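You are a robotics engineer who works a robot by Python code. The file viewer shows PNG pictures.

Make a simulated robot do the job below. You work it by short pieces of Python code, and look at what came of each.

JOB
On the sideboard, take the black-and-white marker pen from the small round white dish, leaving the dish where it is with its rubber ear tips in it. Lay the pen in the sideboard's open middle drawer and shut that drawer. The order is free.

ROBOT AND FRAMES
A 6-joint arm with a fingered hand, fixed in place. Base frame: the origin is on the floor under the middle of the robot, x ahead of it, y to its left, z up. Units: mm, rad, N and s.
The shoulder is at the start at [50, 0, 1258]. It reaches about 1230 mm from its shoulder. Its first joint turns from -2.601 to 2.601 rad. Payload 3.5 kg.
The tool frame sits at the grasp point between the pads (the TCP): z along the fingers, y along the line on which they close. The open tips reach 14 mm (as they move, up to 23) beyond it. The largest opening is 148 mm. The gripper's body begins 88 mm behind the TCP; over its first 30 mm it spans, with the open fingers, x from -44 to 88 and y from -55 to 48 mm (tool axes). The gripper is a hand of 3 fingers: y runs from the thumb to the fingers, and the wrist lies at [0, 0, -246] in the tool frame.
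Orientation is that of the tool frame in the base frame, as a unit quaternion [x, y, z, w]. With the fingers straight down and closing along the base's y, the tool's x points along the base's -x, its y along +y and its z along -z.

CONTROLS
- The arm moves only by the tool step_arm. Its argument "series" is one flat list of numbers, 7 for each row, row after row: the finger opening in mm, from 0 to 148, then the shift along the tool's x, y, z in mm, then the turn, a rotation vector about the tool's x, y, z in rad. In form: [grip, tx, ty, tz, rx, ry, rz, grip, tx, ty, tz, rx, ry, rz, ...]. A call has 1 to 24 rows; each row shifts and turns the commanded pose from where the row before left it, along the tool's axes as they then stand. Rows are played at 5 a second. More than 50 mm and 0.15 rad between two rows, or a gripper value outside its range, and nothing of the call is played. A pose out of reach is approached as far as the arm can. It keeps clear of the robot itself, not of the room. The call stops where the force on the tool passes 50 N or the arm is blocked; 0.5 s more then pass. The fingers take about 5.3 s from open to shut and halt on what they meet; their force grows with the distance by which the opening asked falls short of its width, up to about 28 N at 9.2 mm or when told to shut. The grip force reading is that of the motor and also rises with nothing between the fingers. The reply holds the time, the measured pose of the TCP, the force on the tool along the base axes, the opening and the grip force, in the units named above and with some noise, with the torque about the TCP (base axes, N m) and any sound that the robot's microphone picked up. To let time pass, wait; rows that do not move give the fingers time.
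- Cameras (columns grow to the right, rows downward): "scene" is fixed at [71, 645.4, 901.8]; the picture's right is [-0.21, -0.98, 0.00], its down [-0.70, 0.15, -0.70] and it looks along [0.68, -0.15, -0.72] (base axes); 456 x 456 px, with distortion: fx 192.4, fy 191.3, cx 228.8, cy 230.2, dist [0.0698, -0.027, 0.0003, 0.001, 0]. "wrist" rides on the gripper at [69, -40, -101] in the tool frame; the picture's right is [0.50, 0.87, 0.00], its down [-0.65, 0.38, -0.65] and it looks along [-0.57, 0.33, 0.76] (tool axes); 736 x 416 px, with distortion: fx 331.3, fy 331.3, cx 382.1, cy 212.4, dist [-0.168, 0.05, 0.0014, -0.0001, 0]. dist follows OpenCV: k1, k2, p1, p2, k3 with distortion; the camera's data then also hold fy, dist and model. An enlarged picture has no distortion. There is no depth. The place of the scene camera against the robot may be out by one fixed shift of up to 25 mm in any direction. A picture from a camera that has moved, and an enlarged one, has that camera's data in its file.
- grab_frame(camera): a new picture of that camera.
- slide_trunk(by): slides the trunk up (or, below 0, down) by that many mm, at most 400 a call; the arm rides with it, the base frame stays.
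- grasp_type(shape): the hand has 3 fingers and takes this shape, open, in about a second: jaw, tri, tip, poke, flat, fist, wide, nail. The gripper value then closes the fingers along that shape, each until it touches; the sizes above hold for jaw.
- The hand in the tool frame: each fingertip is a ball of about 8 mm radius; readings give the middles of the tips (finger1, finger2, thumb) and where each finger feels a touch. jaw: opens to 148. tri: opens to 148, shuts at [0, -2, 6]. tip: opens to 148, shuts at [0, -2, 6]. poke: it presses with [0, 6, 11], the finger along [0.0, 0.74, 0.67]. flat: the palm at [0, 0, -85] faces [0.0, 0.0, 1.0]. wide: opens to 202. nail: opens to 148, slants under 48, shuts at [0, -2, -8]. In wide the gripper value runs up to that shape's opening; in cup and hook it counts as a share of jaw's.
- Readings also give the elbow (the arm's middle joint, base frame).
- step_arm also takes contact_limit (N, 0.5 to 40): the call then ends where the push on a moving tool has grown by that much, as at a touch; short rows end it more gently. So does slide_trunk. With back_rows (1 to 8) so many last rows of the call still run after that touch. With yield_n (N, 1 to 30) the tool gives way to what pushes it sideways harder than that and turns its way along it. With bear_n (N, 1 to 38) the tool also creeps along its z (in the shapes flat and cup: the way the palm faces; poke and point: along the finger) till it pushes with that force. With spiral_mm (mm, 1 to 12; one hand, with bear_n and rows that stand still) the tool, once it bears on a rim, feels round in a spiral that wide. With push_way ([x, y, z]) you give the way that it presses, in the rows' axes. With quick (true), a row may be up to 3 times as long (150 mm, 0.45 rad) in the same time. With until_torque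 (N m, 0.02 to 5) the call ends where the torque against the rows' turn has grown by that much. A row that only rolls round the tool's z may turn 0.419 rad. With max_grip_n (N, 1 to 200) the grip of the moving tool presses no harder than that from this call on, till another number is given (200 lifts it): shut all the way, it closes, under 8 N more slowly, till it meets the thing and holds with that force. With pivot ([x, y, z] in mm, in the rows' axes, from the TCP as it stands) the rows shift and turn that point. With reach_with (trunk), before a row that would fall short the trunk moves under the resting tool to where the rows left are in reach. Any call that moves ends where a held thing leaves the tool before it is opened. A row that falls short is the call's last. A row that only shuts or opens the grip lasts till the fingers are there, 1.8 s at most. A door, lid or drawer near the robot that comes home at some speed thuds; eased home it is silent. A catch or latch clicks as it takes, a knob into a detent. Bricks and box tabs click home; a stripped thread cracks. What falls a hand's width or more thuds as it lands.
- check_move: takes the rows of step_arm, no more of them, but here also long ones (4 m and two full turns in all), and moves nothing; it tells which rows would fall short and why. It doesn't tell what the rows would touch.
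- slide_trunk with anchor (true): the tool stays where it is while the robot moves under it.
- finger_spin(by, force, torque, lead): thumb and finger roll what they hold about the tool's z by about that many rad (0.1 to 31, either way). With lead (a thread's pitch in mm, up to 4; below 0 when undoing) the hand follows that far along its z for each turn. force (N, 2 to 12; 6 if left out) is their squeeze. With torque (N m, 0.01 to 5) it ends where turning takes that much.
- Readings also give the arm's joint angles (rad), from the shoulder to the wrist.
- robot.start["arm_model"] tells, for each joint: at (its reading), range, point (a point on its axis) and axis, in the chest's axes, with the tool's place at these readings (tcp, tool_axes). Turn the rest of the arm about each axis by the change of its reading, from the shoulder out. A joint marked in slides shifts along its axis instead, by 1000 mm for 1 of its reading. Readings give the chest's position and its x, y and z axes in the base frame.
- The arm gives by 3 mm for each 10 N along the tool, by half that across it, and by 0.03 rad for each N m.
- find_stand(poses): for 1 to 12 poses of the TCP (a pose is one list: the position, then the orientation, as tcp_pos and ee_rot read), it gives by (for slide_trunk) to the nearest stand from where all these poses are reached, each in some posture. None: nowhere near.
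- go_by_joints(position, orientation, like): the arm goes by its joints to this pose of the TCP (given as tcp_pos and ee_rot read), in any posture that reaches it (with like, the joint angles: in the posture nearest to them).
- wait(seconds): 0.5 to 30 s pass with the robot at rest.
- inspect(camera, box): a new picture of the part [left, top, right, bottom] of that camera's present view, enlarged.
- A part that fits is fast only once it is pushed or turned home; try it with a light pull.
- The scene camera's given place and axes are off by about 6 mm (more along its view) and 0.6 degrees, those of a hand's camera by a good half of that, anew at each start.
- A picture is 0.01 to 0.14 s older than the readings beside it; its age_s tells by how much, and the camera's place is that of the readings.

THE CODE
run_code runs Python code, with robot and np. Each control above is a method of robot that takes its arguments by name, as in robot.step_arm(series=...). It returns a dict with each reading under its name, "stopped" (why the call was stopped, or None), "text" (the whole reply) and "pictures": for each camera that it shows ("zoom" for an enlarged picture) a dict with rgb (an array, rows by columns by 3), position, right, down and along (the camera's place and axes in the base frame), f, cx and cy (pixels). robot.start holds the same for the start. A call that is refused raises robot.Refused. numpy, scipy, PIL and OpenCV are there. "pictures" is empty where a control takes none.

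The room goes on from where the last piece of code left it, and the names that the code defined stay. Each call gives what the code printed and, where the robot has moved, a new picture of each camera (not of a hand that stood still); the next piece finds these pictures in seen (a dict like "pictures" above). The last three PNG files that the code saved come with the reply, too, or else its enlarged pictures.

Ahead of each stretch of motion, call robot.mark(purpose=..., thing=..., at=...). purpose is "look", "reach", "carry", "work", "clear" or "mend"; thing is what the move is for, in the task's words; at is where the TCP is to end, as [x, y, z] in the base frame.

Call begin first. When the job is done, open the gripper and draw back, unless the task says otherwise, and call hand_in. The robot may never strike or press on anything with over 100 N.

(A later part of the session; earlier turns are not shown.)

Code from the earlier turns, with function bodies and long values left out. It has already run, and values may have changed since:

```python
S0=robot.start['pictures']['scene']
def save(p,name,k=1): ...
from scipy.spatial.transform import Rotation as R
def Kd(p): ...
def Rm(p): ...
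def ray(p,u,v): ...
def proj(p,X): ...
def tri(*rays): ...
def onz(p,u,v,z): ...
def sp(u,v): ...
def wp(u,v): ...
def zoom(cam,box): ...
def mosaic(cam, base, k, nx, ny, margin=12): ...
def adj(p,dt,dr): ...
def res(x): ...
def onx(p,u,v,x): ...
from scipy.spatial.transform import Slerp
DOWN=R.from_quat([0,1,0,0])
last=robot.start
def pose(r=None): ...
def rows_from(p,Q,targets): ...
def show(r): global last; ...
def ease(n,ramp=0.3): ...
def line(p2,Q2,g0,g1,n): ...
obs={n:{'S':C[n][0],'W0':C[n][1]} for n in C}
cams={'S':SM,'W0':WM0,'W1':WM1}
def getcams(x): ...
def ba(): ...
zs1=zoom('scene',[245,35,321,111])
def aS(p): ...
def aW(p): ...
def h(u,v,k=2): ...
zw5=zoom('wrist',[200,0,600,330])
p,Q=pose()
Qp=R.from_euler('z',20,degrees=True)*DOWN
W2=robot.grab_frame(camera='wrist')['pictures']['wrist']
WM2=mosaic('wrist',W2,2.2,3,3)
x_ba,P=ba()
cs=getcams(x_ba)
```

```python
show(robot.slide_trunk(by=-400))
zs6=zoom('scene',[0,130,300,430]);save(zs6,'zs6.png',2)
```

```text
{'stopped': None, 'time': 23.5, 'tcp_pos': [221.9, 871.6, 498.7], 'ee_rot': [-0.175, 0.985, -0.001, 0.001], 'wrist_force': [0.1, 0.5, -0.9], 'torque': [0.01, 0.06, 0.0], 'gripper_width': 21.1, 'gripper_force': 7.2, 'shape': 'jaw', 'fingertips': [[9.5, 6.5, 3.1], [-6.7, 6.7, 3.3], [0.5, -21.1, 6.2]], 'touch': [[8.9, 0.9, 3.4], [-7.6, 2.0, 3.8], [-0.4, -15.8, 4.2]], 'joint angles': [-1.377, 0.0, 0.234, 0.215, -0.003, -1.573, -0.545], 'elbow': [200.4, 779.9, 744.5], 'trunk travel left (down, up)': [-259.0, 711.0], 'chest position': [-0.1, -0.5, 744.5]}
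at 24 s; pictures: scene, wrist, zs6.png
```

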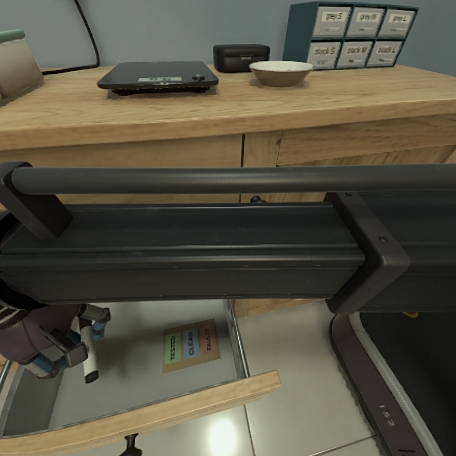

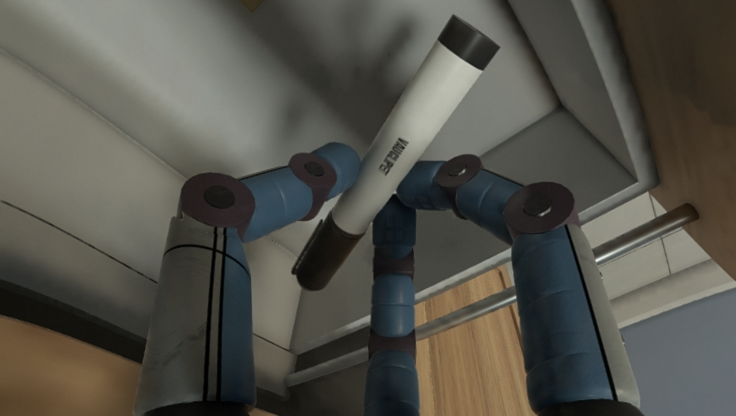

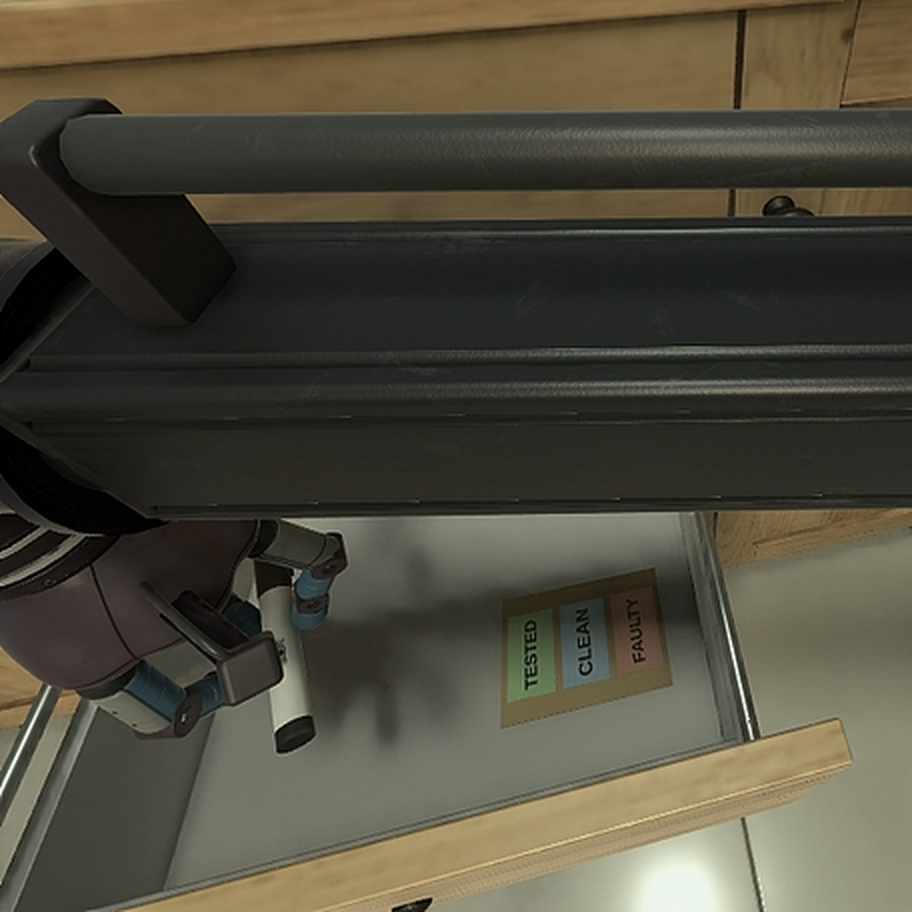

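```python
W3=aW(seen['wrist']);S3=aS(seen['scene'])
print('floor corner',tri(ray(W3,560,106),ray(cs['S'],233,1408)))
print('card corner',tri(ray(W3,252,12),ray(cs['S'],584,1108)),tri(ray(W3,252,12),ray(cs['W0'],971,461)))
print('rail',tri(ray(W3,694,211),ray(cs['W2'],1246,120)))
p,Q=pose();A0=np.array([50,0,744.5]);ax=np.array([p[0]-50,p[1],0]);ax/=np.linalg.norm(ax)
for uv in[(200,299),(200,204),(340,315),(400,311)]:
    o,d=ray(S3,*uv);n=np.cross(ax,d);n/=np.linalg.norm(n);print(uv,'half diag',abs((o-A0)@n).round(1))
# pen in tool frame from scene + wrist
a6=aS(zs6)
e=tri(ray(a6,*h(293,730)),ray(W3,460,54));print('pen near band',e,Q.inv().apply(e[0]-p))
e=tri(ray(a6,*h(276,598)),ray(W3,347,220));print('pen cap band',e,Q.inv().apply(e[0]-p))
```

```text
floor corner (array([128.9, 961.4, 376.2]), [0.0, 0.0])
card corner (array([263.8, 774.6, 340.4]), [0.1, 0.1]) (array([263.9, 774.5, 341.9]), [0.7, 0.7])
rail (array([109.4, 989.8, 483. ]), [0.0, 0.0])
(200, 299) half diag 39.6
(200, 204) half diag 39.6
(340, 315) half diag 51.5
(400, 311) half diag 48.7
pen near band (array([168.7, 847.9, 490.2]), [0.5, 0.5]) [58.1 -3.9  8.4]
pen cap band (array([235.2, 866.8, 504.9]), [0.2, 0.2]) [-10.9  -9.1  -6.1]
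at 24 s; pictures: none, as the robot has not moved
```

```python
show(robot.slide_trunk(by=-118))
if not last['stopped']:
    show(robot.slide_trunk(by=-30,contact_limit=2))
zs7=zoom('scene',[70,290,200,420]);save(zs7,'zs7.png',2)
zw7=zoom('wrist',[200,0,600,330]);save(zw7,'zw7.png',2)
```

```text
{'stopped': None, 'time': 25.3, 'tcp_pos': [222.1, 872.1, 380.3], 'ee_rot': [-0.175, 0.985, -0.001, 0.001], 'wrist_force': [0.1, 0.3, -0.2], 'torque': [0.0, 0.03, 0.0], 'gripper_width': 21.1, 'gripper_force': 7.4, 'shape': 'jaw', 'fingertips': [[9.5, 6.5, 3.1], [-6.7, 6.7, 3.3], [0.5, -21.1, 6.2]], 'touch': [[9.1, 0.8, 3.4], [-6.7, 1.4, 4.6], [0.0, -15.9, 5.1]], 'joint angles': [-1.377, 0.0, 0.234, 0.215, -0.003, -1.573, -0.545], 'elbow': [200.0, 774.6, 624.7], 'trunk travel left (down, up)': [-141.0, 829.0], 'chest position': [0.8, -0.5, 625.8]}
{'stopped': 'the force on the tool changed by as much as was asked; the commanded pose is now the measured one', 'time': 27.8, 'tcp_pos': [222.0, 872.1, 354.3], 'ee_rot': [-0.175, 0.985, -0.004, 0.001], 'wrist_force': [1.6, 0.2, 1.9], 'torque': [-0.05, -0.01, 0.0], 'gripper_width': 21.4, 'gripper_force': 6.9, 'shape': 'jaw', 'fingertips': [[9.4, 8.5, 3.2], [-7.6, 8.5, 2.9], [0.5, -21.1, 6.2]], 'touch': [[9.1, 0.2, 2.8], [-7.0, 1.3, 3.8], [0.6, -17.3, 7.7]], 'joint angles': [-1.379, 0.0, 0.234, 0.216, -0.005, -1.576, -0.545], 'elbow': [202.7, 773.4, 599.4], 'trunk travel left (down, up)': [-115.0, 855.0], 'chest position': [0.4, 0.7, 599.3]}
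at 28 s; pictures: scene, wrist, zs7.png, zw7.png
```

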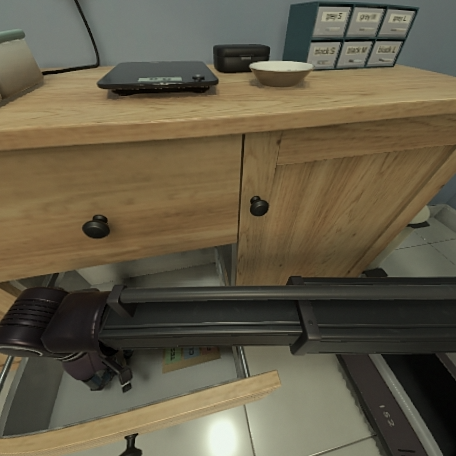

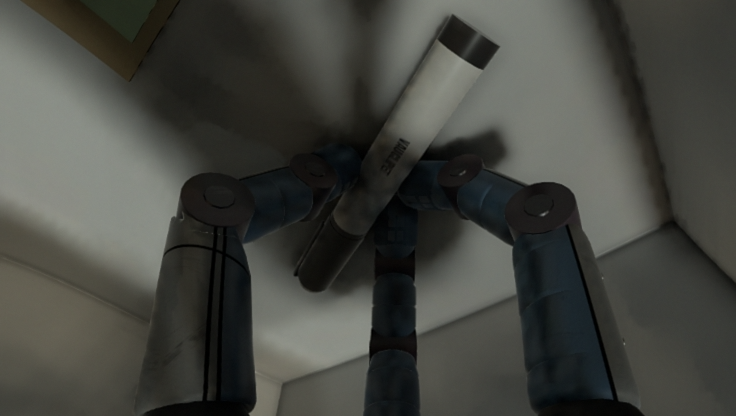

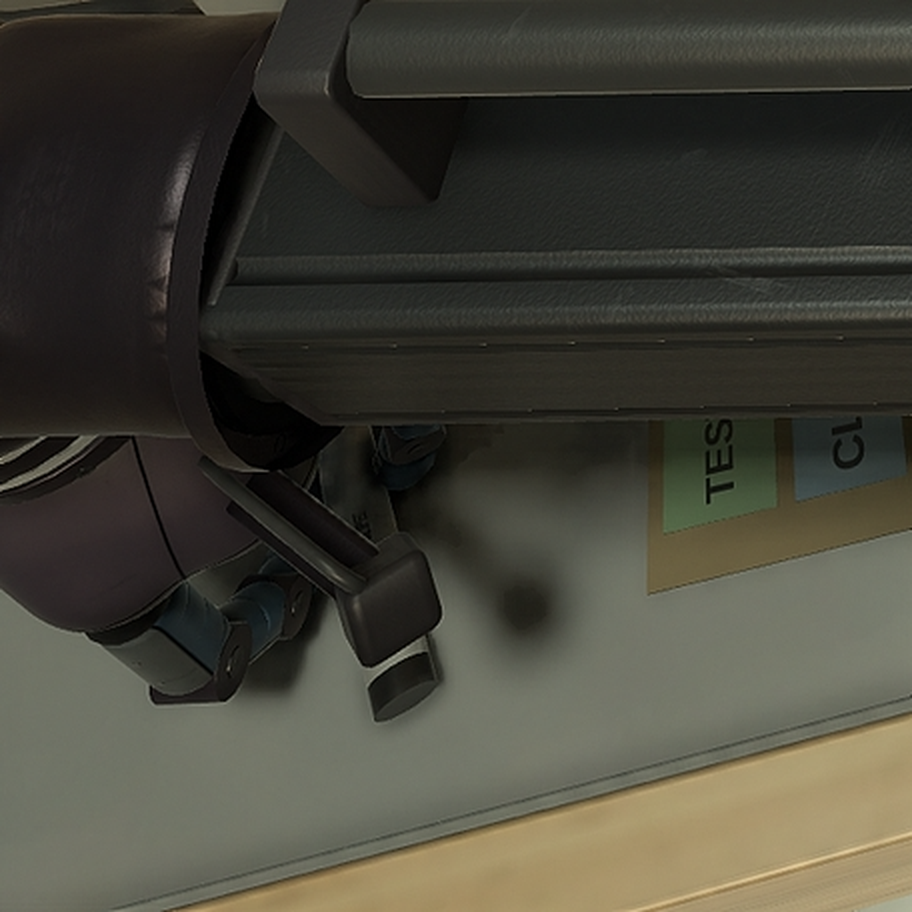

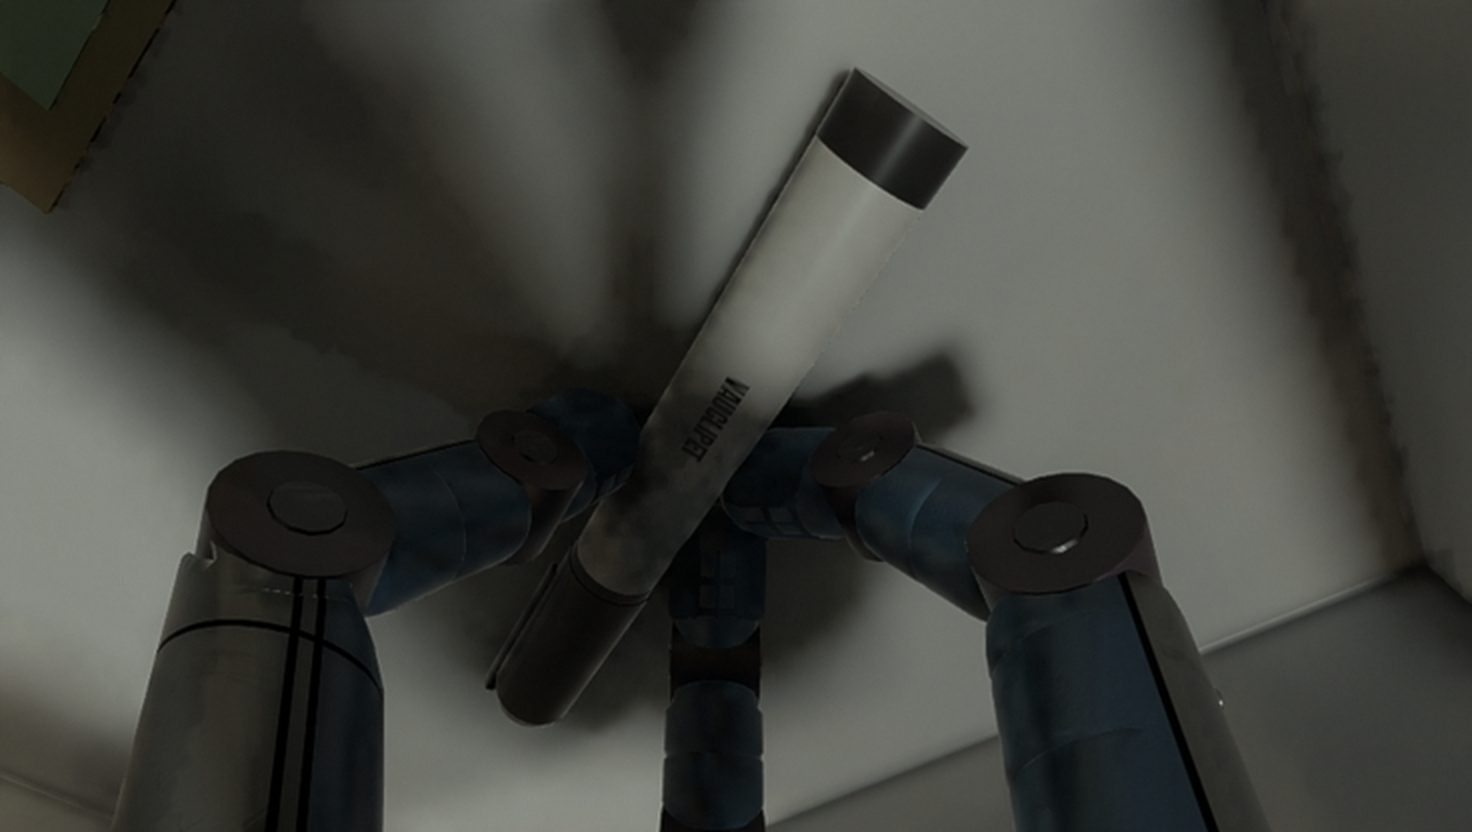

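```python
robot.mark(purpose='clear',thing='black-and-white marker pen',at=[222,872,578])
show(robot.step_arm(series=[46,0,0,0,0,0,0]))
if last['gripper_width']>38:
    show(robot.slide_trunk(by=224))
zs8=zoom('scene',[70,290,200,420]);save(zs8,'zs8.png',2)
```

```text
{'stopped': None, 'time': 29.4, 'tcp_pos': [222.2, 871.9, 354.8], 'ee_rot': [-0.174, 0.985, -0.001, 0.002], 'wrist_force': [0.2, -1.0, 5.2], 'mean force': [0.07, -0.31, 1.66], 'torque': [0.02, 0.0, 0.04], 'gripper_width': 45.2, 'gripper_force': 0.0, 'shape': 'jaw', 'fingertips': [[26.2, 14.7, 5.5], [-25.6, 14.7, 6.2], [0.4, -31.7, 5.9]], 'touch': [[25.1, 15.1, 14.9], [-24.5, 14.6, 15.4], [1.1, -35.5, 15.2]], 'joint angles': [-1.377, 0.0, 0.234, 0.215, -0.003, -1.573, -0.545], 'elbow': [204.0, 774.1, 599.2], "joints allow a turn about the tool's z of": [3.491, -2.443], 'trunk travel left (down, up)': [-115.0, 855.0], 'chest position': [0.4, 0.6, 599.5]}
{'stopped': None, 'time': 32.4, 'tcp_pos': [222.0, 872.5, 578.9], 'ee_rot': [-0.174, 0.985, -0.001, 0.002], 'wrist_force': [0.4, 0.3, -1.2], 'torque': [-0.01, -0.01, 0.01], 'gripper_width': 46.8, 'gripper_force': 0.1, 'shape': 'jaw', 'fingertips': [[27.7, 16.2, 5.6], [-26.8, 16.0, 5.7], [0.4, -30.7, 6.2]], 'joint angles': [-1.377, 0.0, 0.234, 0.215, -0.003, -1.573, -0.545], 'elbow': [200.2, 774.1, 821.8], 'trunk travel left (down, up)': [-339.0, 631.0], 'chest position': [0.3, -0.6, 824.3]}
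at 32 s; pictures: scene, wrist, zs8.png
```

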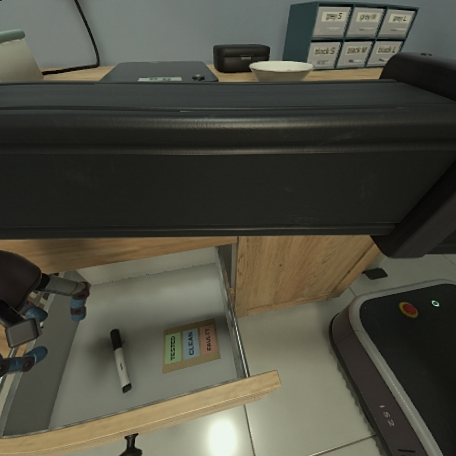

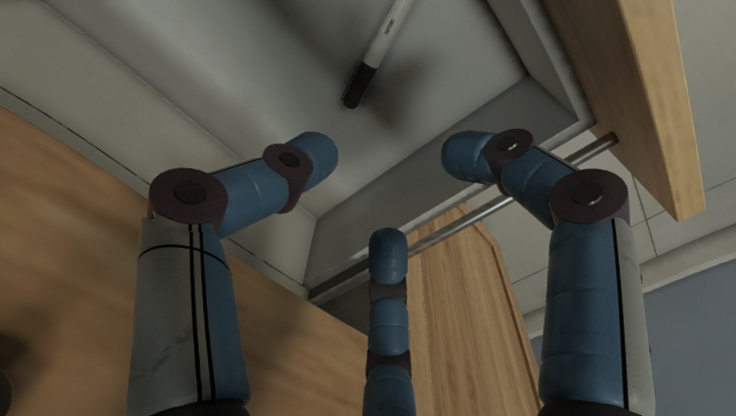

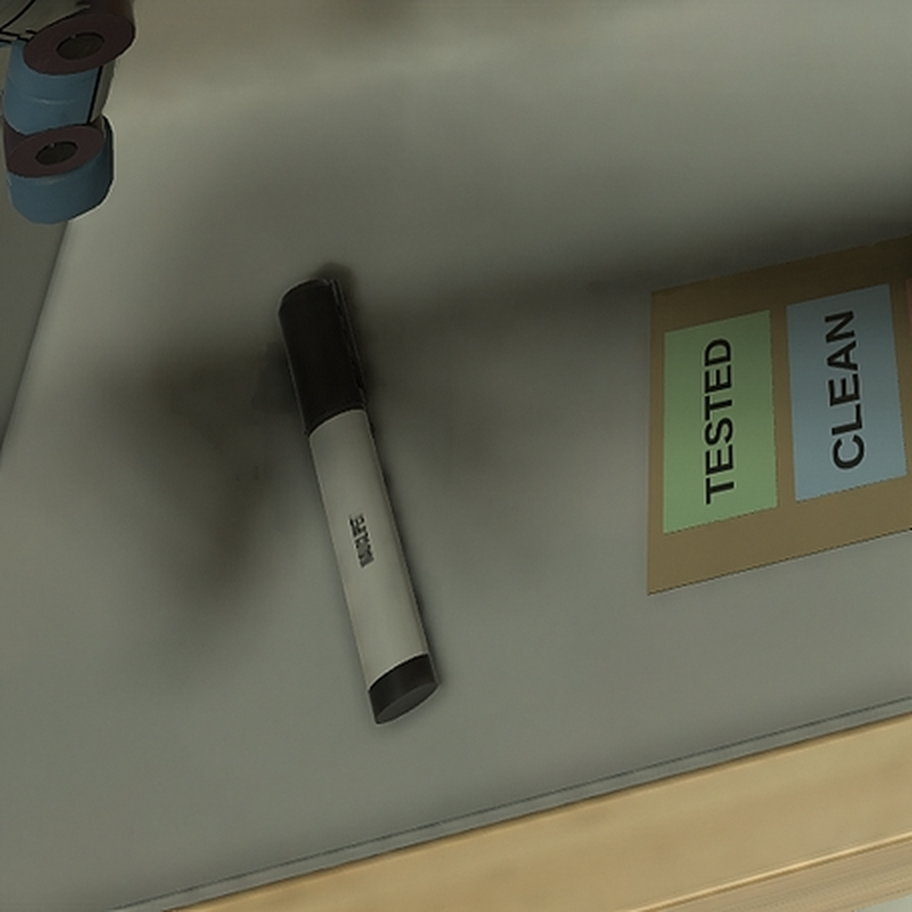

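```python
LW=245.6
def wline(w2,Q2,g0,g1,n):
    p,Q=pose();w=p-Q.apply([0,0,LW]);w2=np.array([w2[0],w2[1],w[2]]);sl=Slerp([0,1],R.concatenate([Q,Q2]))
    T=[]
    for i,s in enumerate(ease(n)):
        q=sl(min(s,1));T.append((g0+(g1-g0)*min(1,(i+1)/(n-3)),w+(w2-w)*s+q.apply([0,0,LW]),q))
    return rows_from(p,Q,T),T
Qd=R.from_euler('y',-60,degrees=True)*DOWN
w2=np.array([56,800,0])-Qd.apply([0,0,LW])
robot.mark(purpose='reach',thing='open middle drawer',at=[56,800,495])
for n in (16,17,18,20):
    rows,T=wline(w2,Qd,46,0,n)
    t=robot.check_move(series=rows)['text'];print(n,t)
    if t.startswith('every'):
        show(robot.step_arm(series=rows,max_grip_n=200))
        p,Q=pose()
        if not last['stopped'] and np.linalg.norm(p-T[-1][1])<6:
            show(robot.slide_trunk(by=float(495-p[2])))
        break
```

```text
16 would fall short: row 11, 12, 13, 14, 15, 16 (row 11: the arm would meet the robot's body; short by 18.0 mm and 0.07 rad; no clear posture reaches the last pose from here; with reach_with the robot looks for a place from which the rows are in reach)
fingertips at the last pose, as now bent (base frame): [[47.0, 816.0, 675.0], [74.0, 816.0, 722.0], [61.0, 769.0, 698.0]]
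17 would fall short: row 11, 12, 13, 14, 15, 16, 17 (row 11: the arm would meet the robot's body; short by 4.0 mm and 0.017 rad; no clear posture reaches the last pose from here; with reach_with the robot looks for a place from which the rows are in reach)
fingertips at the last pose, as now bent (base frame): [[47.0, 816.0, 675.0], [75.0, 816.0, 722.0], [61.0, 769.0, 699.0]]
18 would fall short: row 12, 13, 14, 15, 16, 17, 18 (row 12: the arm would meet the robot's body; short by 10.0 mm and 0.035 rad; no clear posture reaches the last pose from here; with reach_with the robot looks for a place from which the rows are in reach)
fingertips at the last pose, as now bent (base frame): [[47.0, 816.0, 675.0], [75.0, 816.0, 722.0], [61.0, 769.0, 699.0]]
20 would fall short: row 13, 14, 15, 16, 17, 18, 19 (row 13: the arm would meet the robot's body; short by 5.0 mm and 0.017 rad; no clear posture reaches the last pose from here; with reach_with the robot looks for a place from which the rows are in reach)
fingertips at the last pose, as now bent (base frame): [[47.0, 815.0, 675.0], [74.0, 816.0, 722.0], [61.0, 768.0, 699.0]]
at 32 s; pictures: scene, wrist
```

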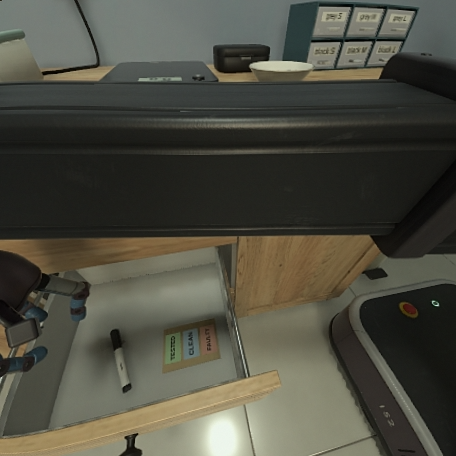

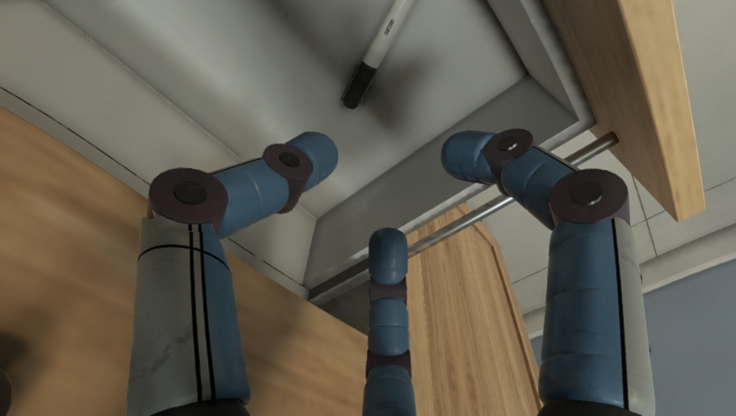

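```python
Qd=R.from_euler('z',20,degrees=True)*R.from_euler('y',-60,degrees=True)*DOWN
w2=np.array([56,800,0])-Qd.apply([0,0,LW])
robot.mark(purpose='reach',thing='open middle drawer',at=[56,800,495])
for n in (16,17,18,20):
    rows,T=wline(w2,Qd,46,0,n)
    t=robot.check_move(series=rows)['text'];print(n,t)
    if t.startswith('every'):
        show(robot.step_arm(series=rows,max_grip_n=200))
        p,Q=pose()
        if not last['stopped'] and np.linalg.norm(p-T[-1][1])<6:
            show(robot.slide_trunk(by=float(495-p[2])))
        break
```

```text
16 would fall short: row 11, 12, 13, 14, 15, 16 (row 11: the arm would meet the robot's body; short by 15.0 mm and 0.052 rad; no clear posture reaches the last pose from here; with reach_with the robot looks for a place from which the rows are in reach)
fingertips at the last pose, as now bent (base frame): [[42.0, 812.0, 675.0], [68.0, 821.0, 722.0], [71.0, 773.0, 698.0]]
17 would fall short: row 12, 13, 14, 15, 16, 17 (row 12: the arm would meet the robot's body; short by 20.0 mm and 0.07 rad; no clear posture reaches the last pose from here; with reach_with the robot looks for a place from which the rows are in reach)
fingertips at the last pose, as now bent (base frame): [[43.0, 812.0, 675.0], [68.0, 821.0, 722.0], [71.0, 772.0, 698.0]]
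18 would fall short: row 12, 13, 14, 15, 16, 17, 18 (row 12: the arm would meet the robot's body; short by 8.0 mm and 0.017 rad; no clear posture reaches the last pose from here; with reach_with the robot looks for a place from which the rows are in reach)
fingertips at the last pose, as now bent (base frame): [[42.0, 812.0, 675.0], [68.0, 821.0, 722.0], [71.0, 773.0, 698.0]]
20 would fall short: row 14, 15, 16, 17, 18, 19, 20 (row 14: the arm would meet the robot's body; short by 17.0 mm and 0.07 rad; no clear posture reaches the last pose from here; with reach_with the robot looks for a place from which the rows are in reach)
fingertips at the last pose, as now bent (base frame): [[42.0, 812.0, 675.0], [68.0, 821.0, 722.0], [71.0, 773.0, 699.0]]
at 32 s; pictures: scene, wrist
```

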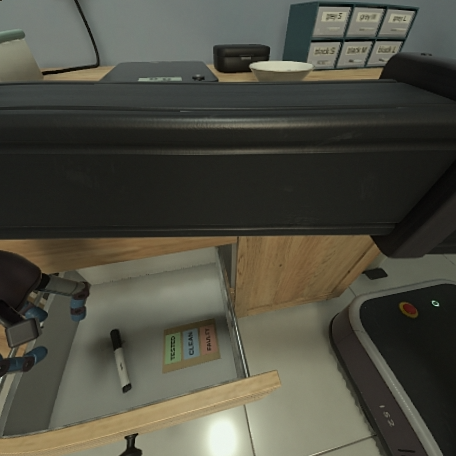

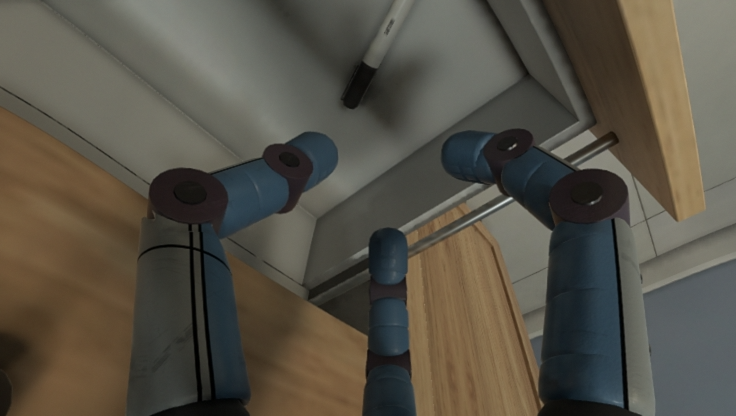

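```python
def ck(w2,Q2,n=20,g=0):
    rows,T=wline(w2,Q2,46,g,n);return robot.check_move(series=rows)['text'].split('\n')[0][:170]
def QQ(yaw,tilt,roll=0): return R.from_euler('z',yaw,degrees=True)*R.from_euler('y',-tilt,degrees=True)*DOWN*R.from_euler('z',roll,degrees=True)
print('swing only',ck([-144,727],QQ(20,0)))
print('tilt only',ck([222,872],QQ(20,60)))
print('tilt only yaw0',ck([222,872],QQ(0,60)))
print('tilt neg',ck([222,872],QQ(0,-60)))
for yaw,tilt in((20,35),(20,40),(20,45),(45,50),(45,60),(60,60)):
    q=QQ(yaw,tilt,yaw-20);print(yaw,tilt,ck(np.array([56,800,0])-q.apply([0,0,LW]),q))
```

```text
swing only would fall short: row 13, 14, 15, 16, 17, 18, 19, 20 (row 13: the arm would meet the robot's body; short by 9.0 mm and 0.0 rad; no clear posture reaches the last pose fro
tilt only every row is in reach
tilt only yaw0 every row is in reach
tilt neg every row is in reach
20 35 would fall short: row 16, 17, 18, 19 (row 16: the arm would meet the robot's body; short by 8.0 mm and 0.017 rad; no clear posture reaches the last pose from here; with r
20 40 would fall short: row 15, 16, 17, 18, 19 (row 15: the arm would meet the robot's body; short by 5.0 mm and 0.017 rad; no clear posture reaches the last pose from here; wi
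20 45 would fall short: row 15, 16, 17, 18, 19 (row 15: the arm would meet the robot's body; short by 13.0 mm and 0.035 rad; no clear posture reaches the last pose from here; w
45 50 would fall short: row 16, 17, 18, 19 (row 16: the arm would meet the robot's body; short by 15.0 mm and 0.052 rad; no clear posture reaches the last pose from here; with 
45 60 would fall short: row 15, 16, 17, 18, 19, 20 (row 15: the arm would meet the robot's body; short by 14.0 mm and 0.052 rad; no clear posture reaches the last pose from her
60 60 would fall short: row 17, 18, 19, 20 (row 17: the arm would meet the robot's body; short by 15.0 mm and 0.052 rad; no clear posture reaches the last pose from here; it do
at 32 s; pictures: scene, wrist
```

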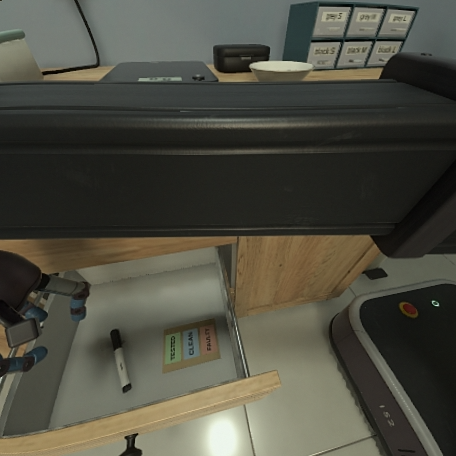

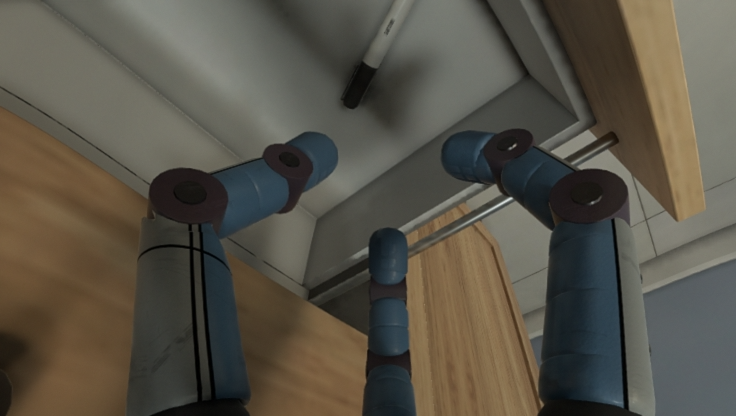

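```python
p,Q=pose()
def ck1(r,deg):
    t=[50+r*np.cos(np.radians(deg)),r*np.sin(np.radians(deg)),p[2]]
    return robot.check_move(series=line(t,Q,46,46,14))['text'].split('\n')[0]
for r in (550,650,800,950):
    lo,hi=85,110
    for _ in range(6):
        m=(lo+hi)/2
        if 'body' in ck1(r,m):hi=m
        else: lo=m
    print(r,lo,hi)
print(ck1(700,100))
q=list(map(float,Q.as_quat()))
for dz in (0,-50,-100,-150,-200,100,200,400):
    print(dz,[robot.find_stand(poses=[[50+700*np.cos(np.radians(d)),700*np.sin(np.radians(d)),p[2]+dz]+q])['text'] for d in (80,92,100)])
```

```text
550 95.9375 96.328125
650 95.9375 96.328125
800 95.9375 96.328125
950 95.9375 96.328125
would fall short: row 11, 12, 13, 14 (row 11: the arm would meet the robot's body; short by 10.0 mm and 0.0 rad; no clear posture reaches the last pose from here; with reach_with the robot looks for a place from which the rows are in reach)
0 ['by: 0.0', 'by: 0.0', 'by: None']
-50 ['by: None', 'by: None', 'by: None']
-100 ['by: -100.0', 'by: -100.0', 'by: None']
-150 ['by: None', 'by: None', 'by: None']
-200 ['by: -200.0', 'by: -200.0', 'by: None']
100 ['by: 100.0', 'by: 100.0', 'by: None']
200 ['by: 200.0', 'by: 200.0', 'by: None']
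400 ['by: 400.0', 'by: 400.0', 'by: None']
at 32 s; pictures: scene, wrist
```

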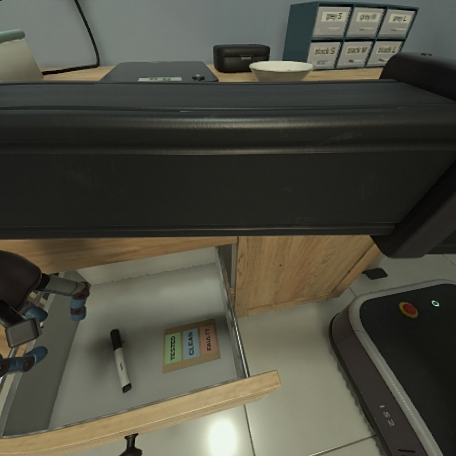

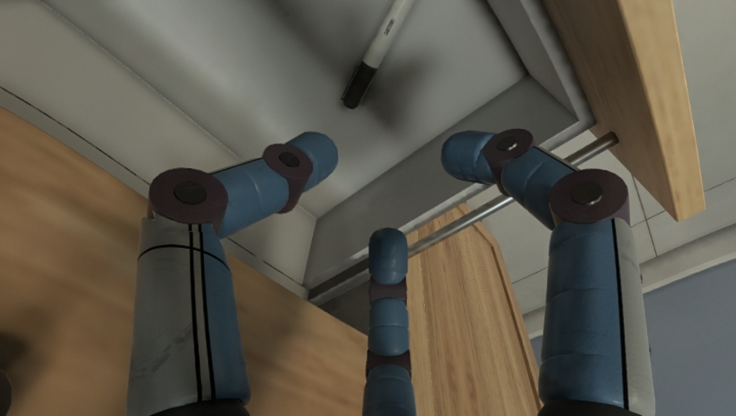

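```python
CA=np.cos(np.radians(45));YP=820
ft=np.array([-np.sqrt(3)/2,-.5,0]);Bt=np.c_[ft,np.cross([0,0,1],ft),[0,0,1]]
def Qdx(dx):
    d=np.array([dx,np.sqrt(1-CA**2-dx**2),-CA]);f=np.array([1.,0,0])-dx*d;f/=np.linalg.norm(f)
    return R.from_matrix(np.c_[f,np.cross(d,f),d]@Bt.T)
def ang(x,dx):
    w=np.array([x,YP,0])-Qdx(dx).apply([0,0,LW]);return np.degrees(np.arctan2(w[1],w[0]-50))
from scipy.optimize import brentq
X0=52;dx0=brentq(lambda d:ang(X0,d)-94.8,0,.6);Q0=Qdx(dx0);print(dx0)
w2=np.array([X0,YP,0])-Q0.apply([0,0,LW])
rows,T=wline(w2,Q0,46,0,14);zt=T[-1][1][2]
st=[robot.find_stand(poses=[[X0,YP,float(zt+dz)]+list(map(float,Q0.as_quat()))])['by'] for dz in(-100,-200)];print(st)
print(np.array([t[1] for t in T]))
t=robot.check_move(series=rows)['text'];print(t)
if t.startswith('every') and None not in st:
    robot.mark(purpose='reach',thing='open middle drawer',at=[X0,YP,505])
    show(robot.step_arm(series=rows,max_grip_n=200))
    p,Q=pose()
    if not last['stopped'] and np.linalg.norm(p-T[-1][1])<6:
        show(robot.slide_trunk(by=float(505-p[2])))
```

```text
0.23242903481408758
[-100.0, -200.0]
[[219.4 871.9 578.9]
 [211.7 870.1 579.2]
 [200.2 867.4 580.4]
 [186.1 864.  582.8]
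 [171.4 860.4 586.5]
 [156.4 856.6 591.5]
 [141.2 852.4 597.6]
 [125.7 847.8 604.9]
 [109.9 842.7 613.3]
 [ 93.8 837.  622.8]
 [ 77.8 830.9 633. ]
 [ 64.3 825.4 642.2]
 [ 55.2 821.4 648.5]
 [ 52.  820.  650.8]]
every row is in reach
fingertips at the last pose, as now bent (base frame): [[22.0, 829.0, 641.0], [68.0, 841.0, 668.0], [68.0, 801.0, 631.0]]
{'stopped': None, 'time': 35.6, 'tcp_pos': [52.0, 819.3, 649.0], 'ee_rot': [-0.199, 0.903, 0.324, 0.199], 'wrist_force': [1.0, -0.4, 0.0], 'torque': [0.03, 0.0, 0.0], 'gripper_width': 0.0, 'gripper_force': 2.7, 'shape': 'jaw', 'fingertips': [[7.1, 4.1, 6.2], [-5.6, 4.4, 6.5], [0.0, -7.9, 5.8]], 'joint angles': [-1.655, 0.0, 0.117, 0.099, -0.384, -0.871, -0.208], 'elbow': [1.8, 555.7, 824.6], "joints allow a turn about the tool's z of": [3.142, -2.793], 'trunk travel left (down, up)': [-339.0, 631.0], 'chest position': [0.2, -0.6, 824.6]}
{'stopped': None, 'time': 37.7, 'tcp_pos': [52.0, 819.1, 506.8], 'ee_rot': [-0.198, 0.903, 0.326, 0.2], 'wrist_force': [-0.5, -0.3, -1.0], 'torque': [0.02, 0.0, -0.03], 'gripper_width': 0.0, 'gripper_force': 2.6, 'shape': 'jaw', 'fingertips': [[7.1, 2.6, 6.2], [-6.5, 3.3, 6.3], [0.0, -7.9, 5.8]], 'joint angles': [-1.655, 0.0, 0.117, 0.099, -0.384, -0.867, -0.206], 'elbow': [4.9, 556.5, 679.7], 'trunk travel left (down, up)': [-195.0, 775.0], 'chest position': [0.3, -0.6, 680.2]}
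at 38 s; pictures: scene, wrist
```

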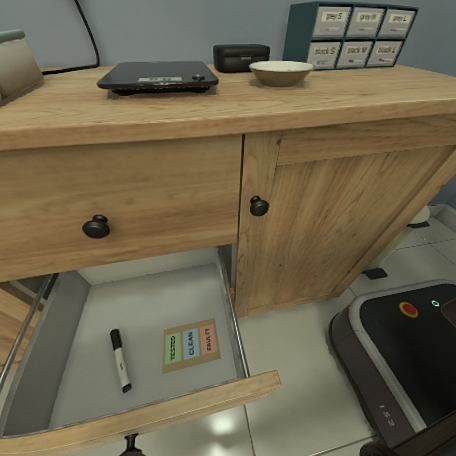

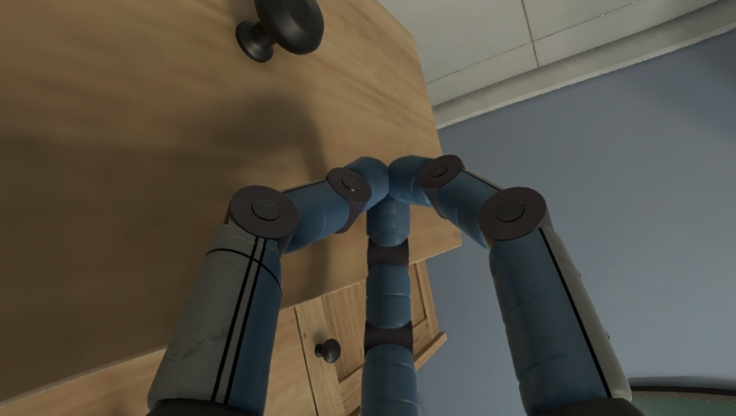

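```python
W4=aW(seen['wrist'])
print('knob base',tri(ray(W4,255,42),ray(cs['W0'],1074,396)),'front corner',tri(ray(W4,462,245),ray(cs['W2'],1334,173)))
p,Q=pose();ZP=float(last['chest position'][2]-LW*CA);DXE=0.68
def dxf(x): return dx0+(DXE-dx0)*np.sin(np.pi/2*np.clip((x-X0)/180,0,1))
steps=np.array([4,6,6,5,5,6,8,10,12,14,15,16,16,16,16,16,16,15,14,12,9,7,5,3.]);steps*=(303-X0)/steps.sum()
T=[(0,[x,YP,ZP],Qdx(dxf(x))) for x in X0+np.cumsum(steps)]
print(max(ang(t[1][0],dxf(t[1][0])) for t in T))
rows=rows_from(p,Q,T);print(np.linalg.norm(np.reshape(rows,(-1,7))[:,4:],axis=1).max())
t=robot.check_move(series=rows)['text'];print(t)
if t.startswith('every'):
    robot.mark(purpose='work',thing='open middle drawer',at=[324,YP,ZP])
    show(robot.step_arm(series=rows))
```

```text
knob base (array([ 88. , 800.4, 426. ]), [1.1, 1.1]) front corner (array([  90.3, 1027.4,  540.9]), [0.3, 0.3])
94.77585430794103
0.07667922703390329
every row is in reach
fingertips at the last pose, as now bent (base frame): [[301.0, 822.0, 497.0], [310.0, 826.0, 505.0], [310.0, 814.0, 502.0]]
{'stopped': None, 'time': 43.0, 'tcp_pos': [299.2, 819.9, 504.1], 'ee_rot': [-0.192, 0.904, 0.027, 0.38], 'wrist_force': [-8.8, -0.9, 0.4], 'torque': [0.02, 0.06, 0.02], 'gripper_width': 10.3, 'gripper_force': 27.3, 'shape': 'jaw', 'fingertips': [[6.4, 1.5, 3.3], [-1.6, 5.7, 3.0], [-0.5, -4.5, -1.2]], 'joint angles': [-1.463, 0.0, 0.176, 0.161, -0.744, -1.3, -0.421], 'elbow': [120.5, 671.2, 682.1], "joints allow a turn about the tool's z of": [3.316, -2.443], 'trunk travel left (down, up)': [-195.0, 775.0], 'chest position': [-0.4, 0.6, 679.6]}
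at 43 s; pictures: scene, wrist
```

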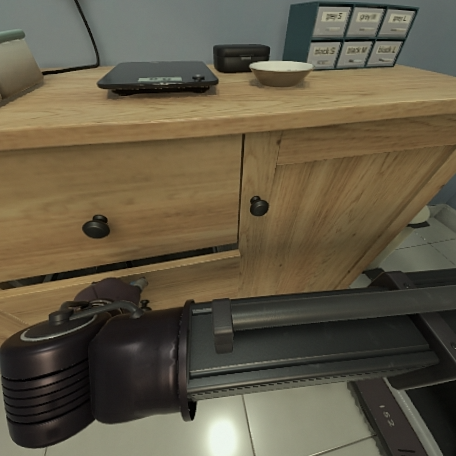

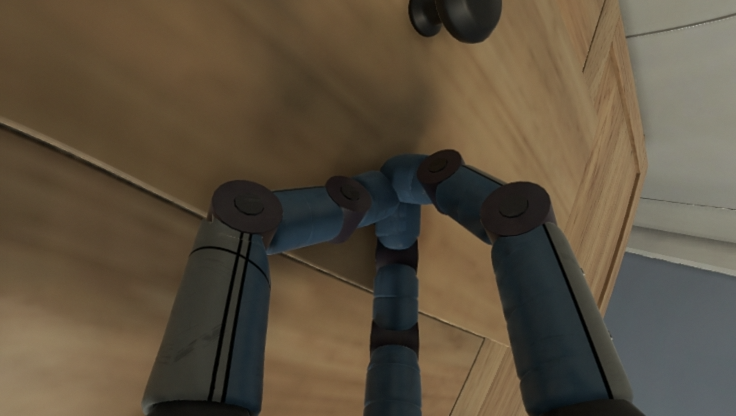

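```python
zs9=zoom('scene',[190,215,266,291]);save(zs9,'zs9.png',2)
zs9b=zoom('scene',[90,240,190,340]);save(zs9b,'zs9b.png',2)
a9=aS(zs9)
for x in (300,305,310,315,338.6): print(x,proj(a9,[[x,573,545.4],[x+16,573,545.4]])*2+.5)
```

```text
300 [[610.2 507.3]
 [587.7 435.8]]
305 [[603.1 484.6]
 [581.  414.2]]
310 [[596.  462.2]
 [574.3 393. ]]
315 [[589.1 440.2]
 [567.7 372.1]]
338.6 [[557.9 340.9]
 [538.  277.7]]
at 43 s; pictures: zs9.png, zs9b.png
```

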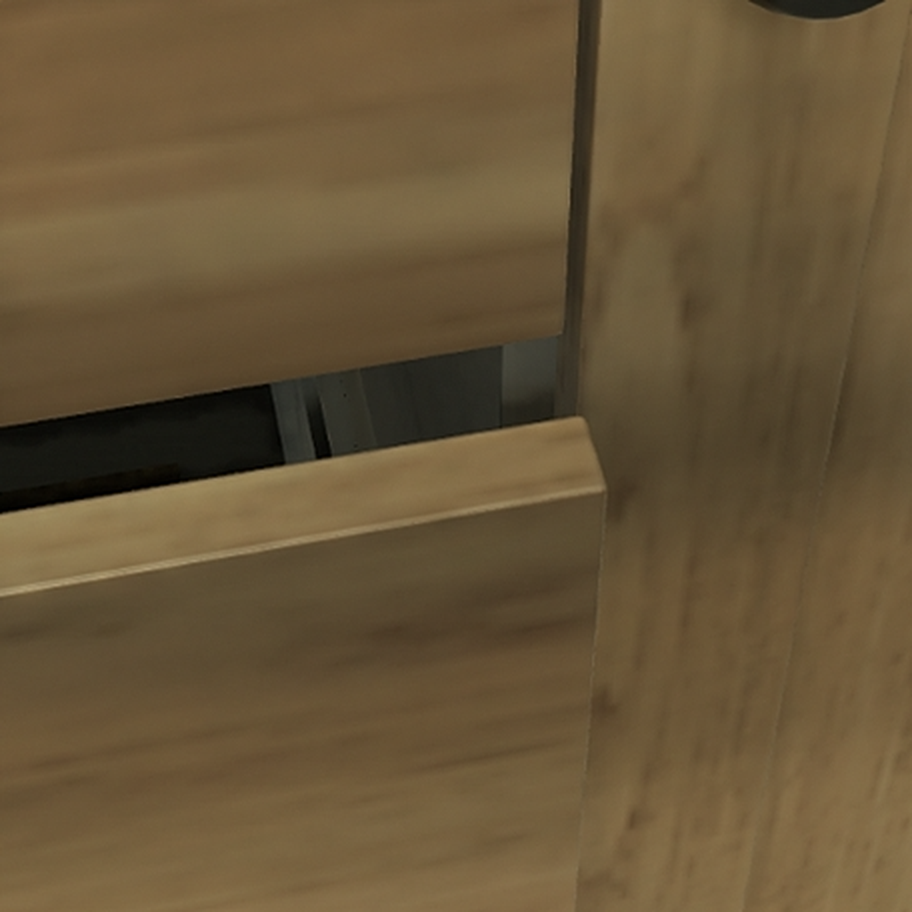

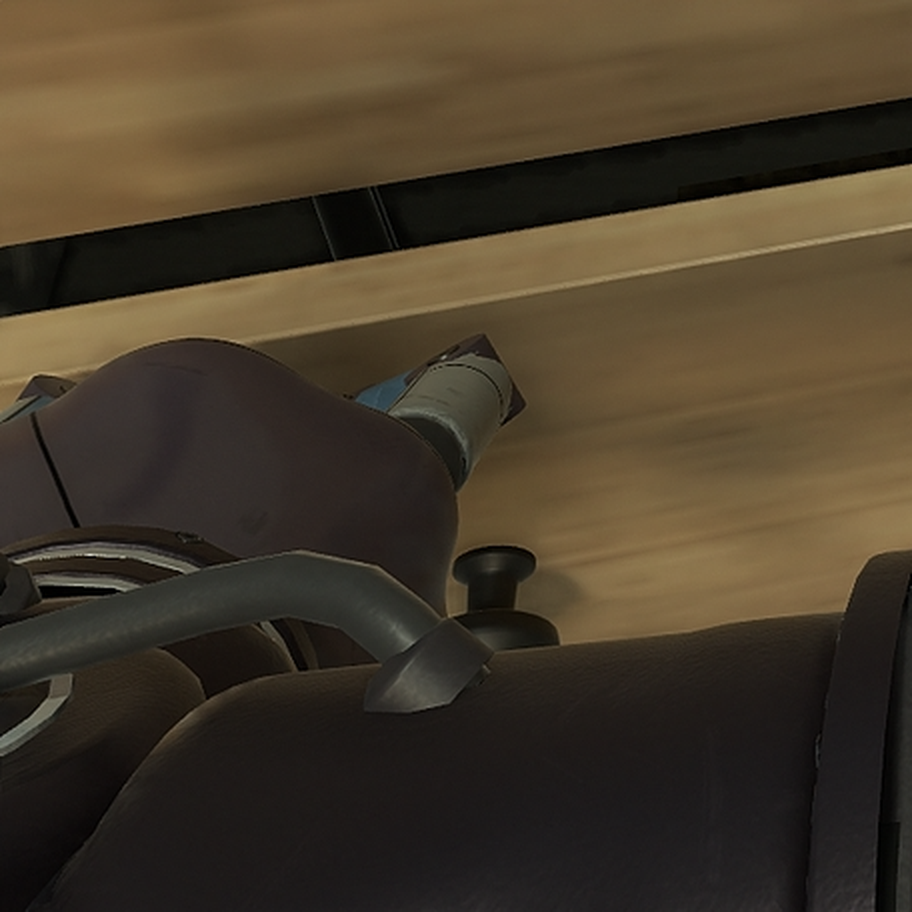

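```python
Qe=Qdx(DXE);ux=Qe.inv().apply([1,0,0])
rows=[]
for s_ in [3,4,4,4,4,4,3,2,2,2,2,2,2,2,2]: rows+=[0]+list(map(float,ux*s_))+[0,0,0]
t=robot.check_move(series=rows)['text'];print(t)
if t.startswith('every'):
    robot.mark(purpose='work',thing='open middle drawer',at=[335,YP,ZP])
    r=robot.step_arm(series=rows,contact_limit=8);show(r)
zs10=zoom('scene',[190,215,266,291]);save(zs10,'zs10.png',2)
```

```text
every row is in reach
fingertips at the last pose, as now bent (base frame): [[343.0, 819.0, 498.0], [346.0, 826.0, 504.0], [346.0, 816.0, 507.0]]
{'stopped': "stopped in row 15: the force on the tool changed by as much as was asked; the commanded pose now lies on the row's line, as far along as the tool got", 'time': 46.4, 'tcp_pos': [331.8, 820.0, 506.5], 'ee_rot': [-0.191, 0.904, 0.026, 0.38], 'wrist_force': [-7.0, 0.5, 1.5], 'torque': [0.0, 0.01, -0.02], 'gripper_width': 7.7, 'gripper_force': 28.5, 'shape': 'jaw', 'fingertips': [[8.5, 1.1, 5.1], [-0.7, 6.3, 3.9], [-0.5, -4.5, -1.2]], 'joint angles': [-1.422, 0.0, 0.178, 0.162, -0.735, -1.272, -0.452], 'elbow': [151.2, 672.6, 681.8], "joints allow a turn about the tool's z of": [3.316, -2.443], 'trunk travel left (down, up)': [-195.0, 775.0], 'chest position': [-0.3, 0.5, 679.6], 'heard': 'click', 'stopped in row 15': "the force on the tool changed by as much as was asked; the commanded pose now lies on the row's line, as far along as the tool got"}
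at 47 s; pictures: scene, wrist, zs10.png
```

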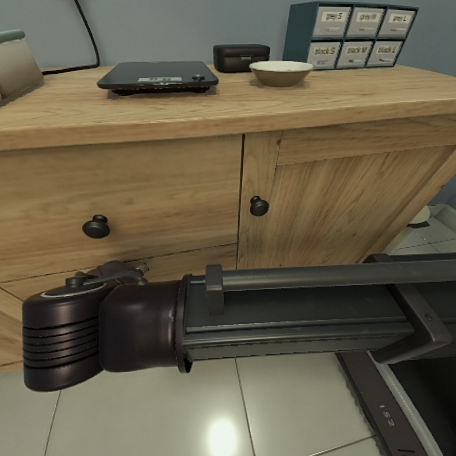

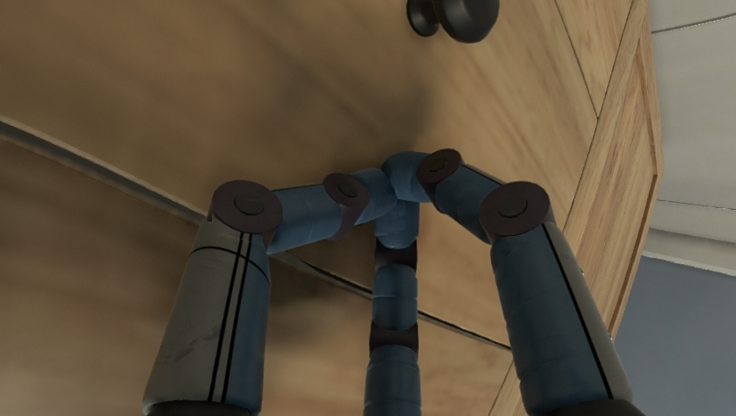

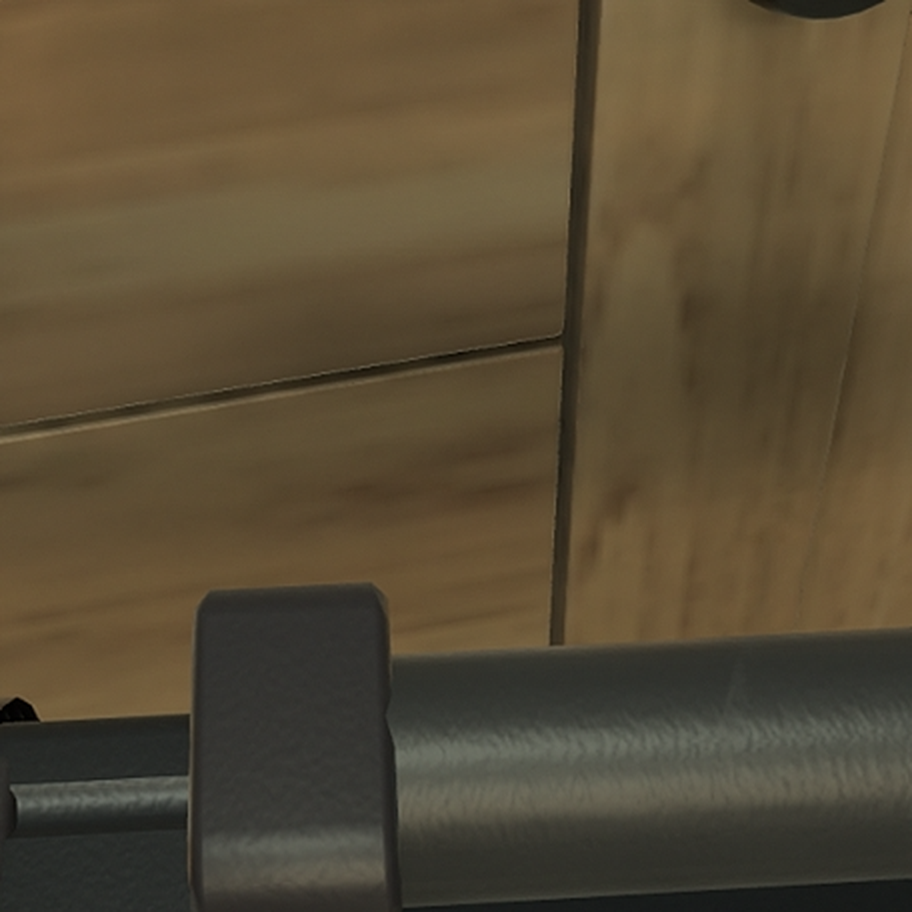

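```python
n=12;ss=np.diff(np.r_[0,ease(n)])*140
rows=[]
for i,s_ in enumerate(ss): rows+=[0 if i<2 else 148]+list(map(float,-ux*s_))+[0,0,0]
rows+=[148,0,0,0,0,0,0]*8
t=robot.check_move(series=rows)['text'];print(t)
if t.startswith('every'):
    robot.mark(purpose='clear',thing='middle drawer',at=[192,YP,ZP])
    show(robot.step_arm(series=rows))
zs11=zoom('scene',[190,215,266,291]);save(zs11,'zs11.png',2)
zs12=zoom('scene',[245,35,321,111]);save(np.hstack([zs1['rgb'],zs12['rgb']]),'dish_cmp.png',1.6)
Sf=robot.grab_frame(camera='scene')['pictures']['scene'];save(np.hstack([S0['rgb'],Sf['rgb']]),'scene_cmp.png',1.8)
```

```text
every row is in reach
fingertips at the last pose, as now bent (base frame): [[191.0, 819.0, 497.0], [196.0, 826.0, 504.0], [195.0, 815.0, 507.0]]
{'stopped': None, 'time': 51.4, 'tcp_pos': [193.6, 820.5, 505.7], 'ee_rot': [-0.192, 0.904, 0.027, 0.381], 'wrist_force': [0.7, -0.1, -1.0], 'mean force': [-0.11, 0.06, -0.18], 'torque': [0.03, 0.03, 0.01], 'gripper_width': 146.4, 'gripper_force': 0.0, 'shape': 'jaw', 'fingertips': [[71.4, 40.3, 6.2], [-71.5, 41.4, 5.8], [0.4, -81.8, 5.7]], 'joint angles': [-1.6, 0.0, 0.173, 0.159, -0.768, -1.395, -0.319], 'elbow': [30.0, 669.9, 680.3], "joints allow a turn about the tool's z of": [3.316, -2.618], 'trunk travel left (down, up)': [-195.0, 775.0], 'chest position': [-0.2, 0.5, 679.6]}
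at 51 s; pictures: scene, wrist, zs11.png, dish_cmp.png, scene_cmp.png
```

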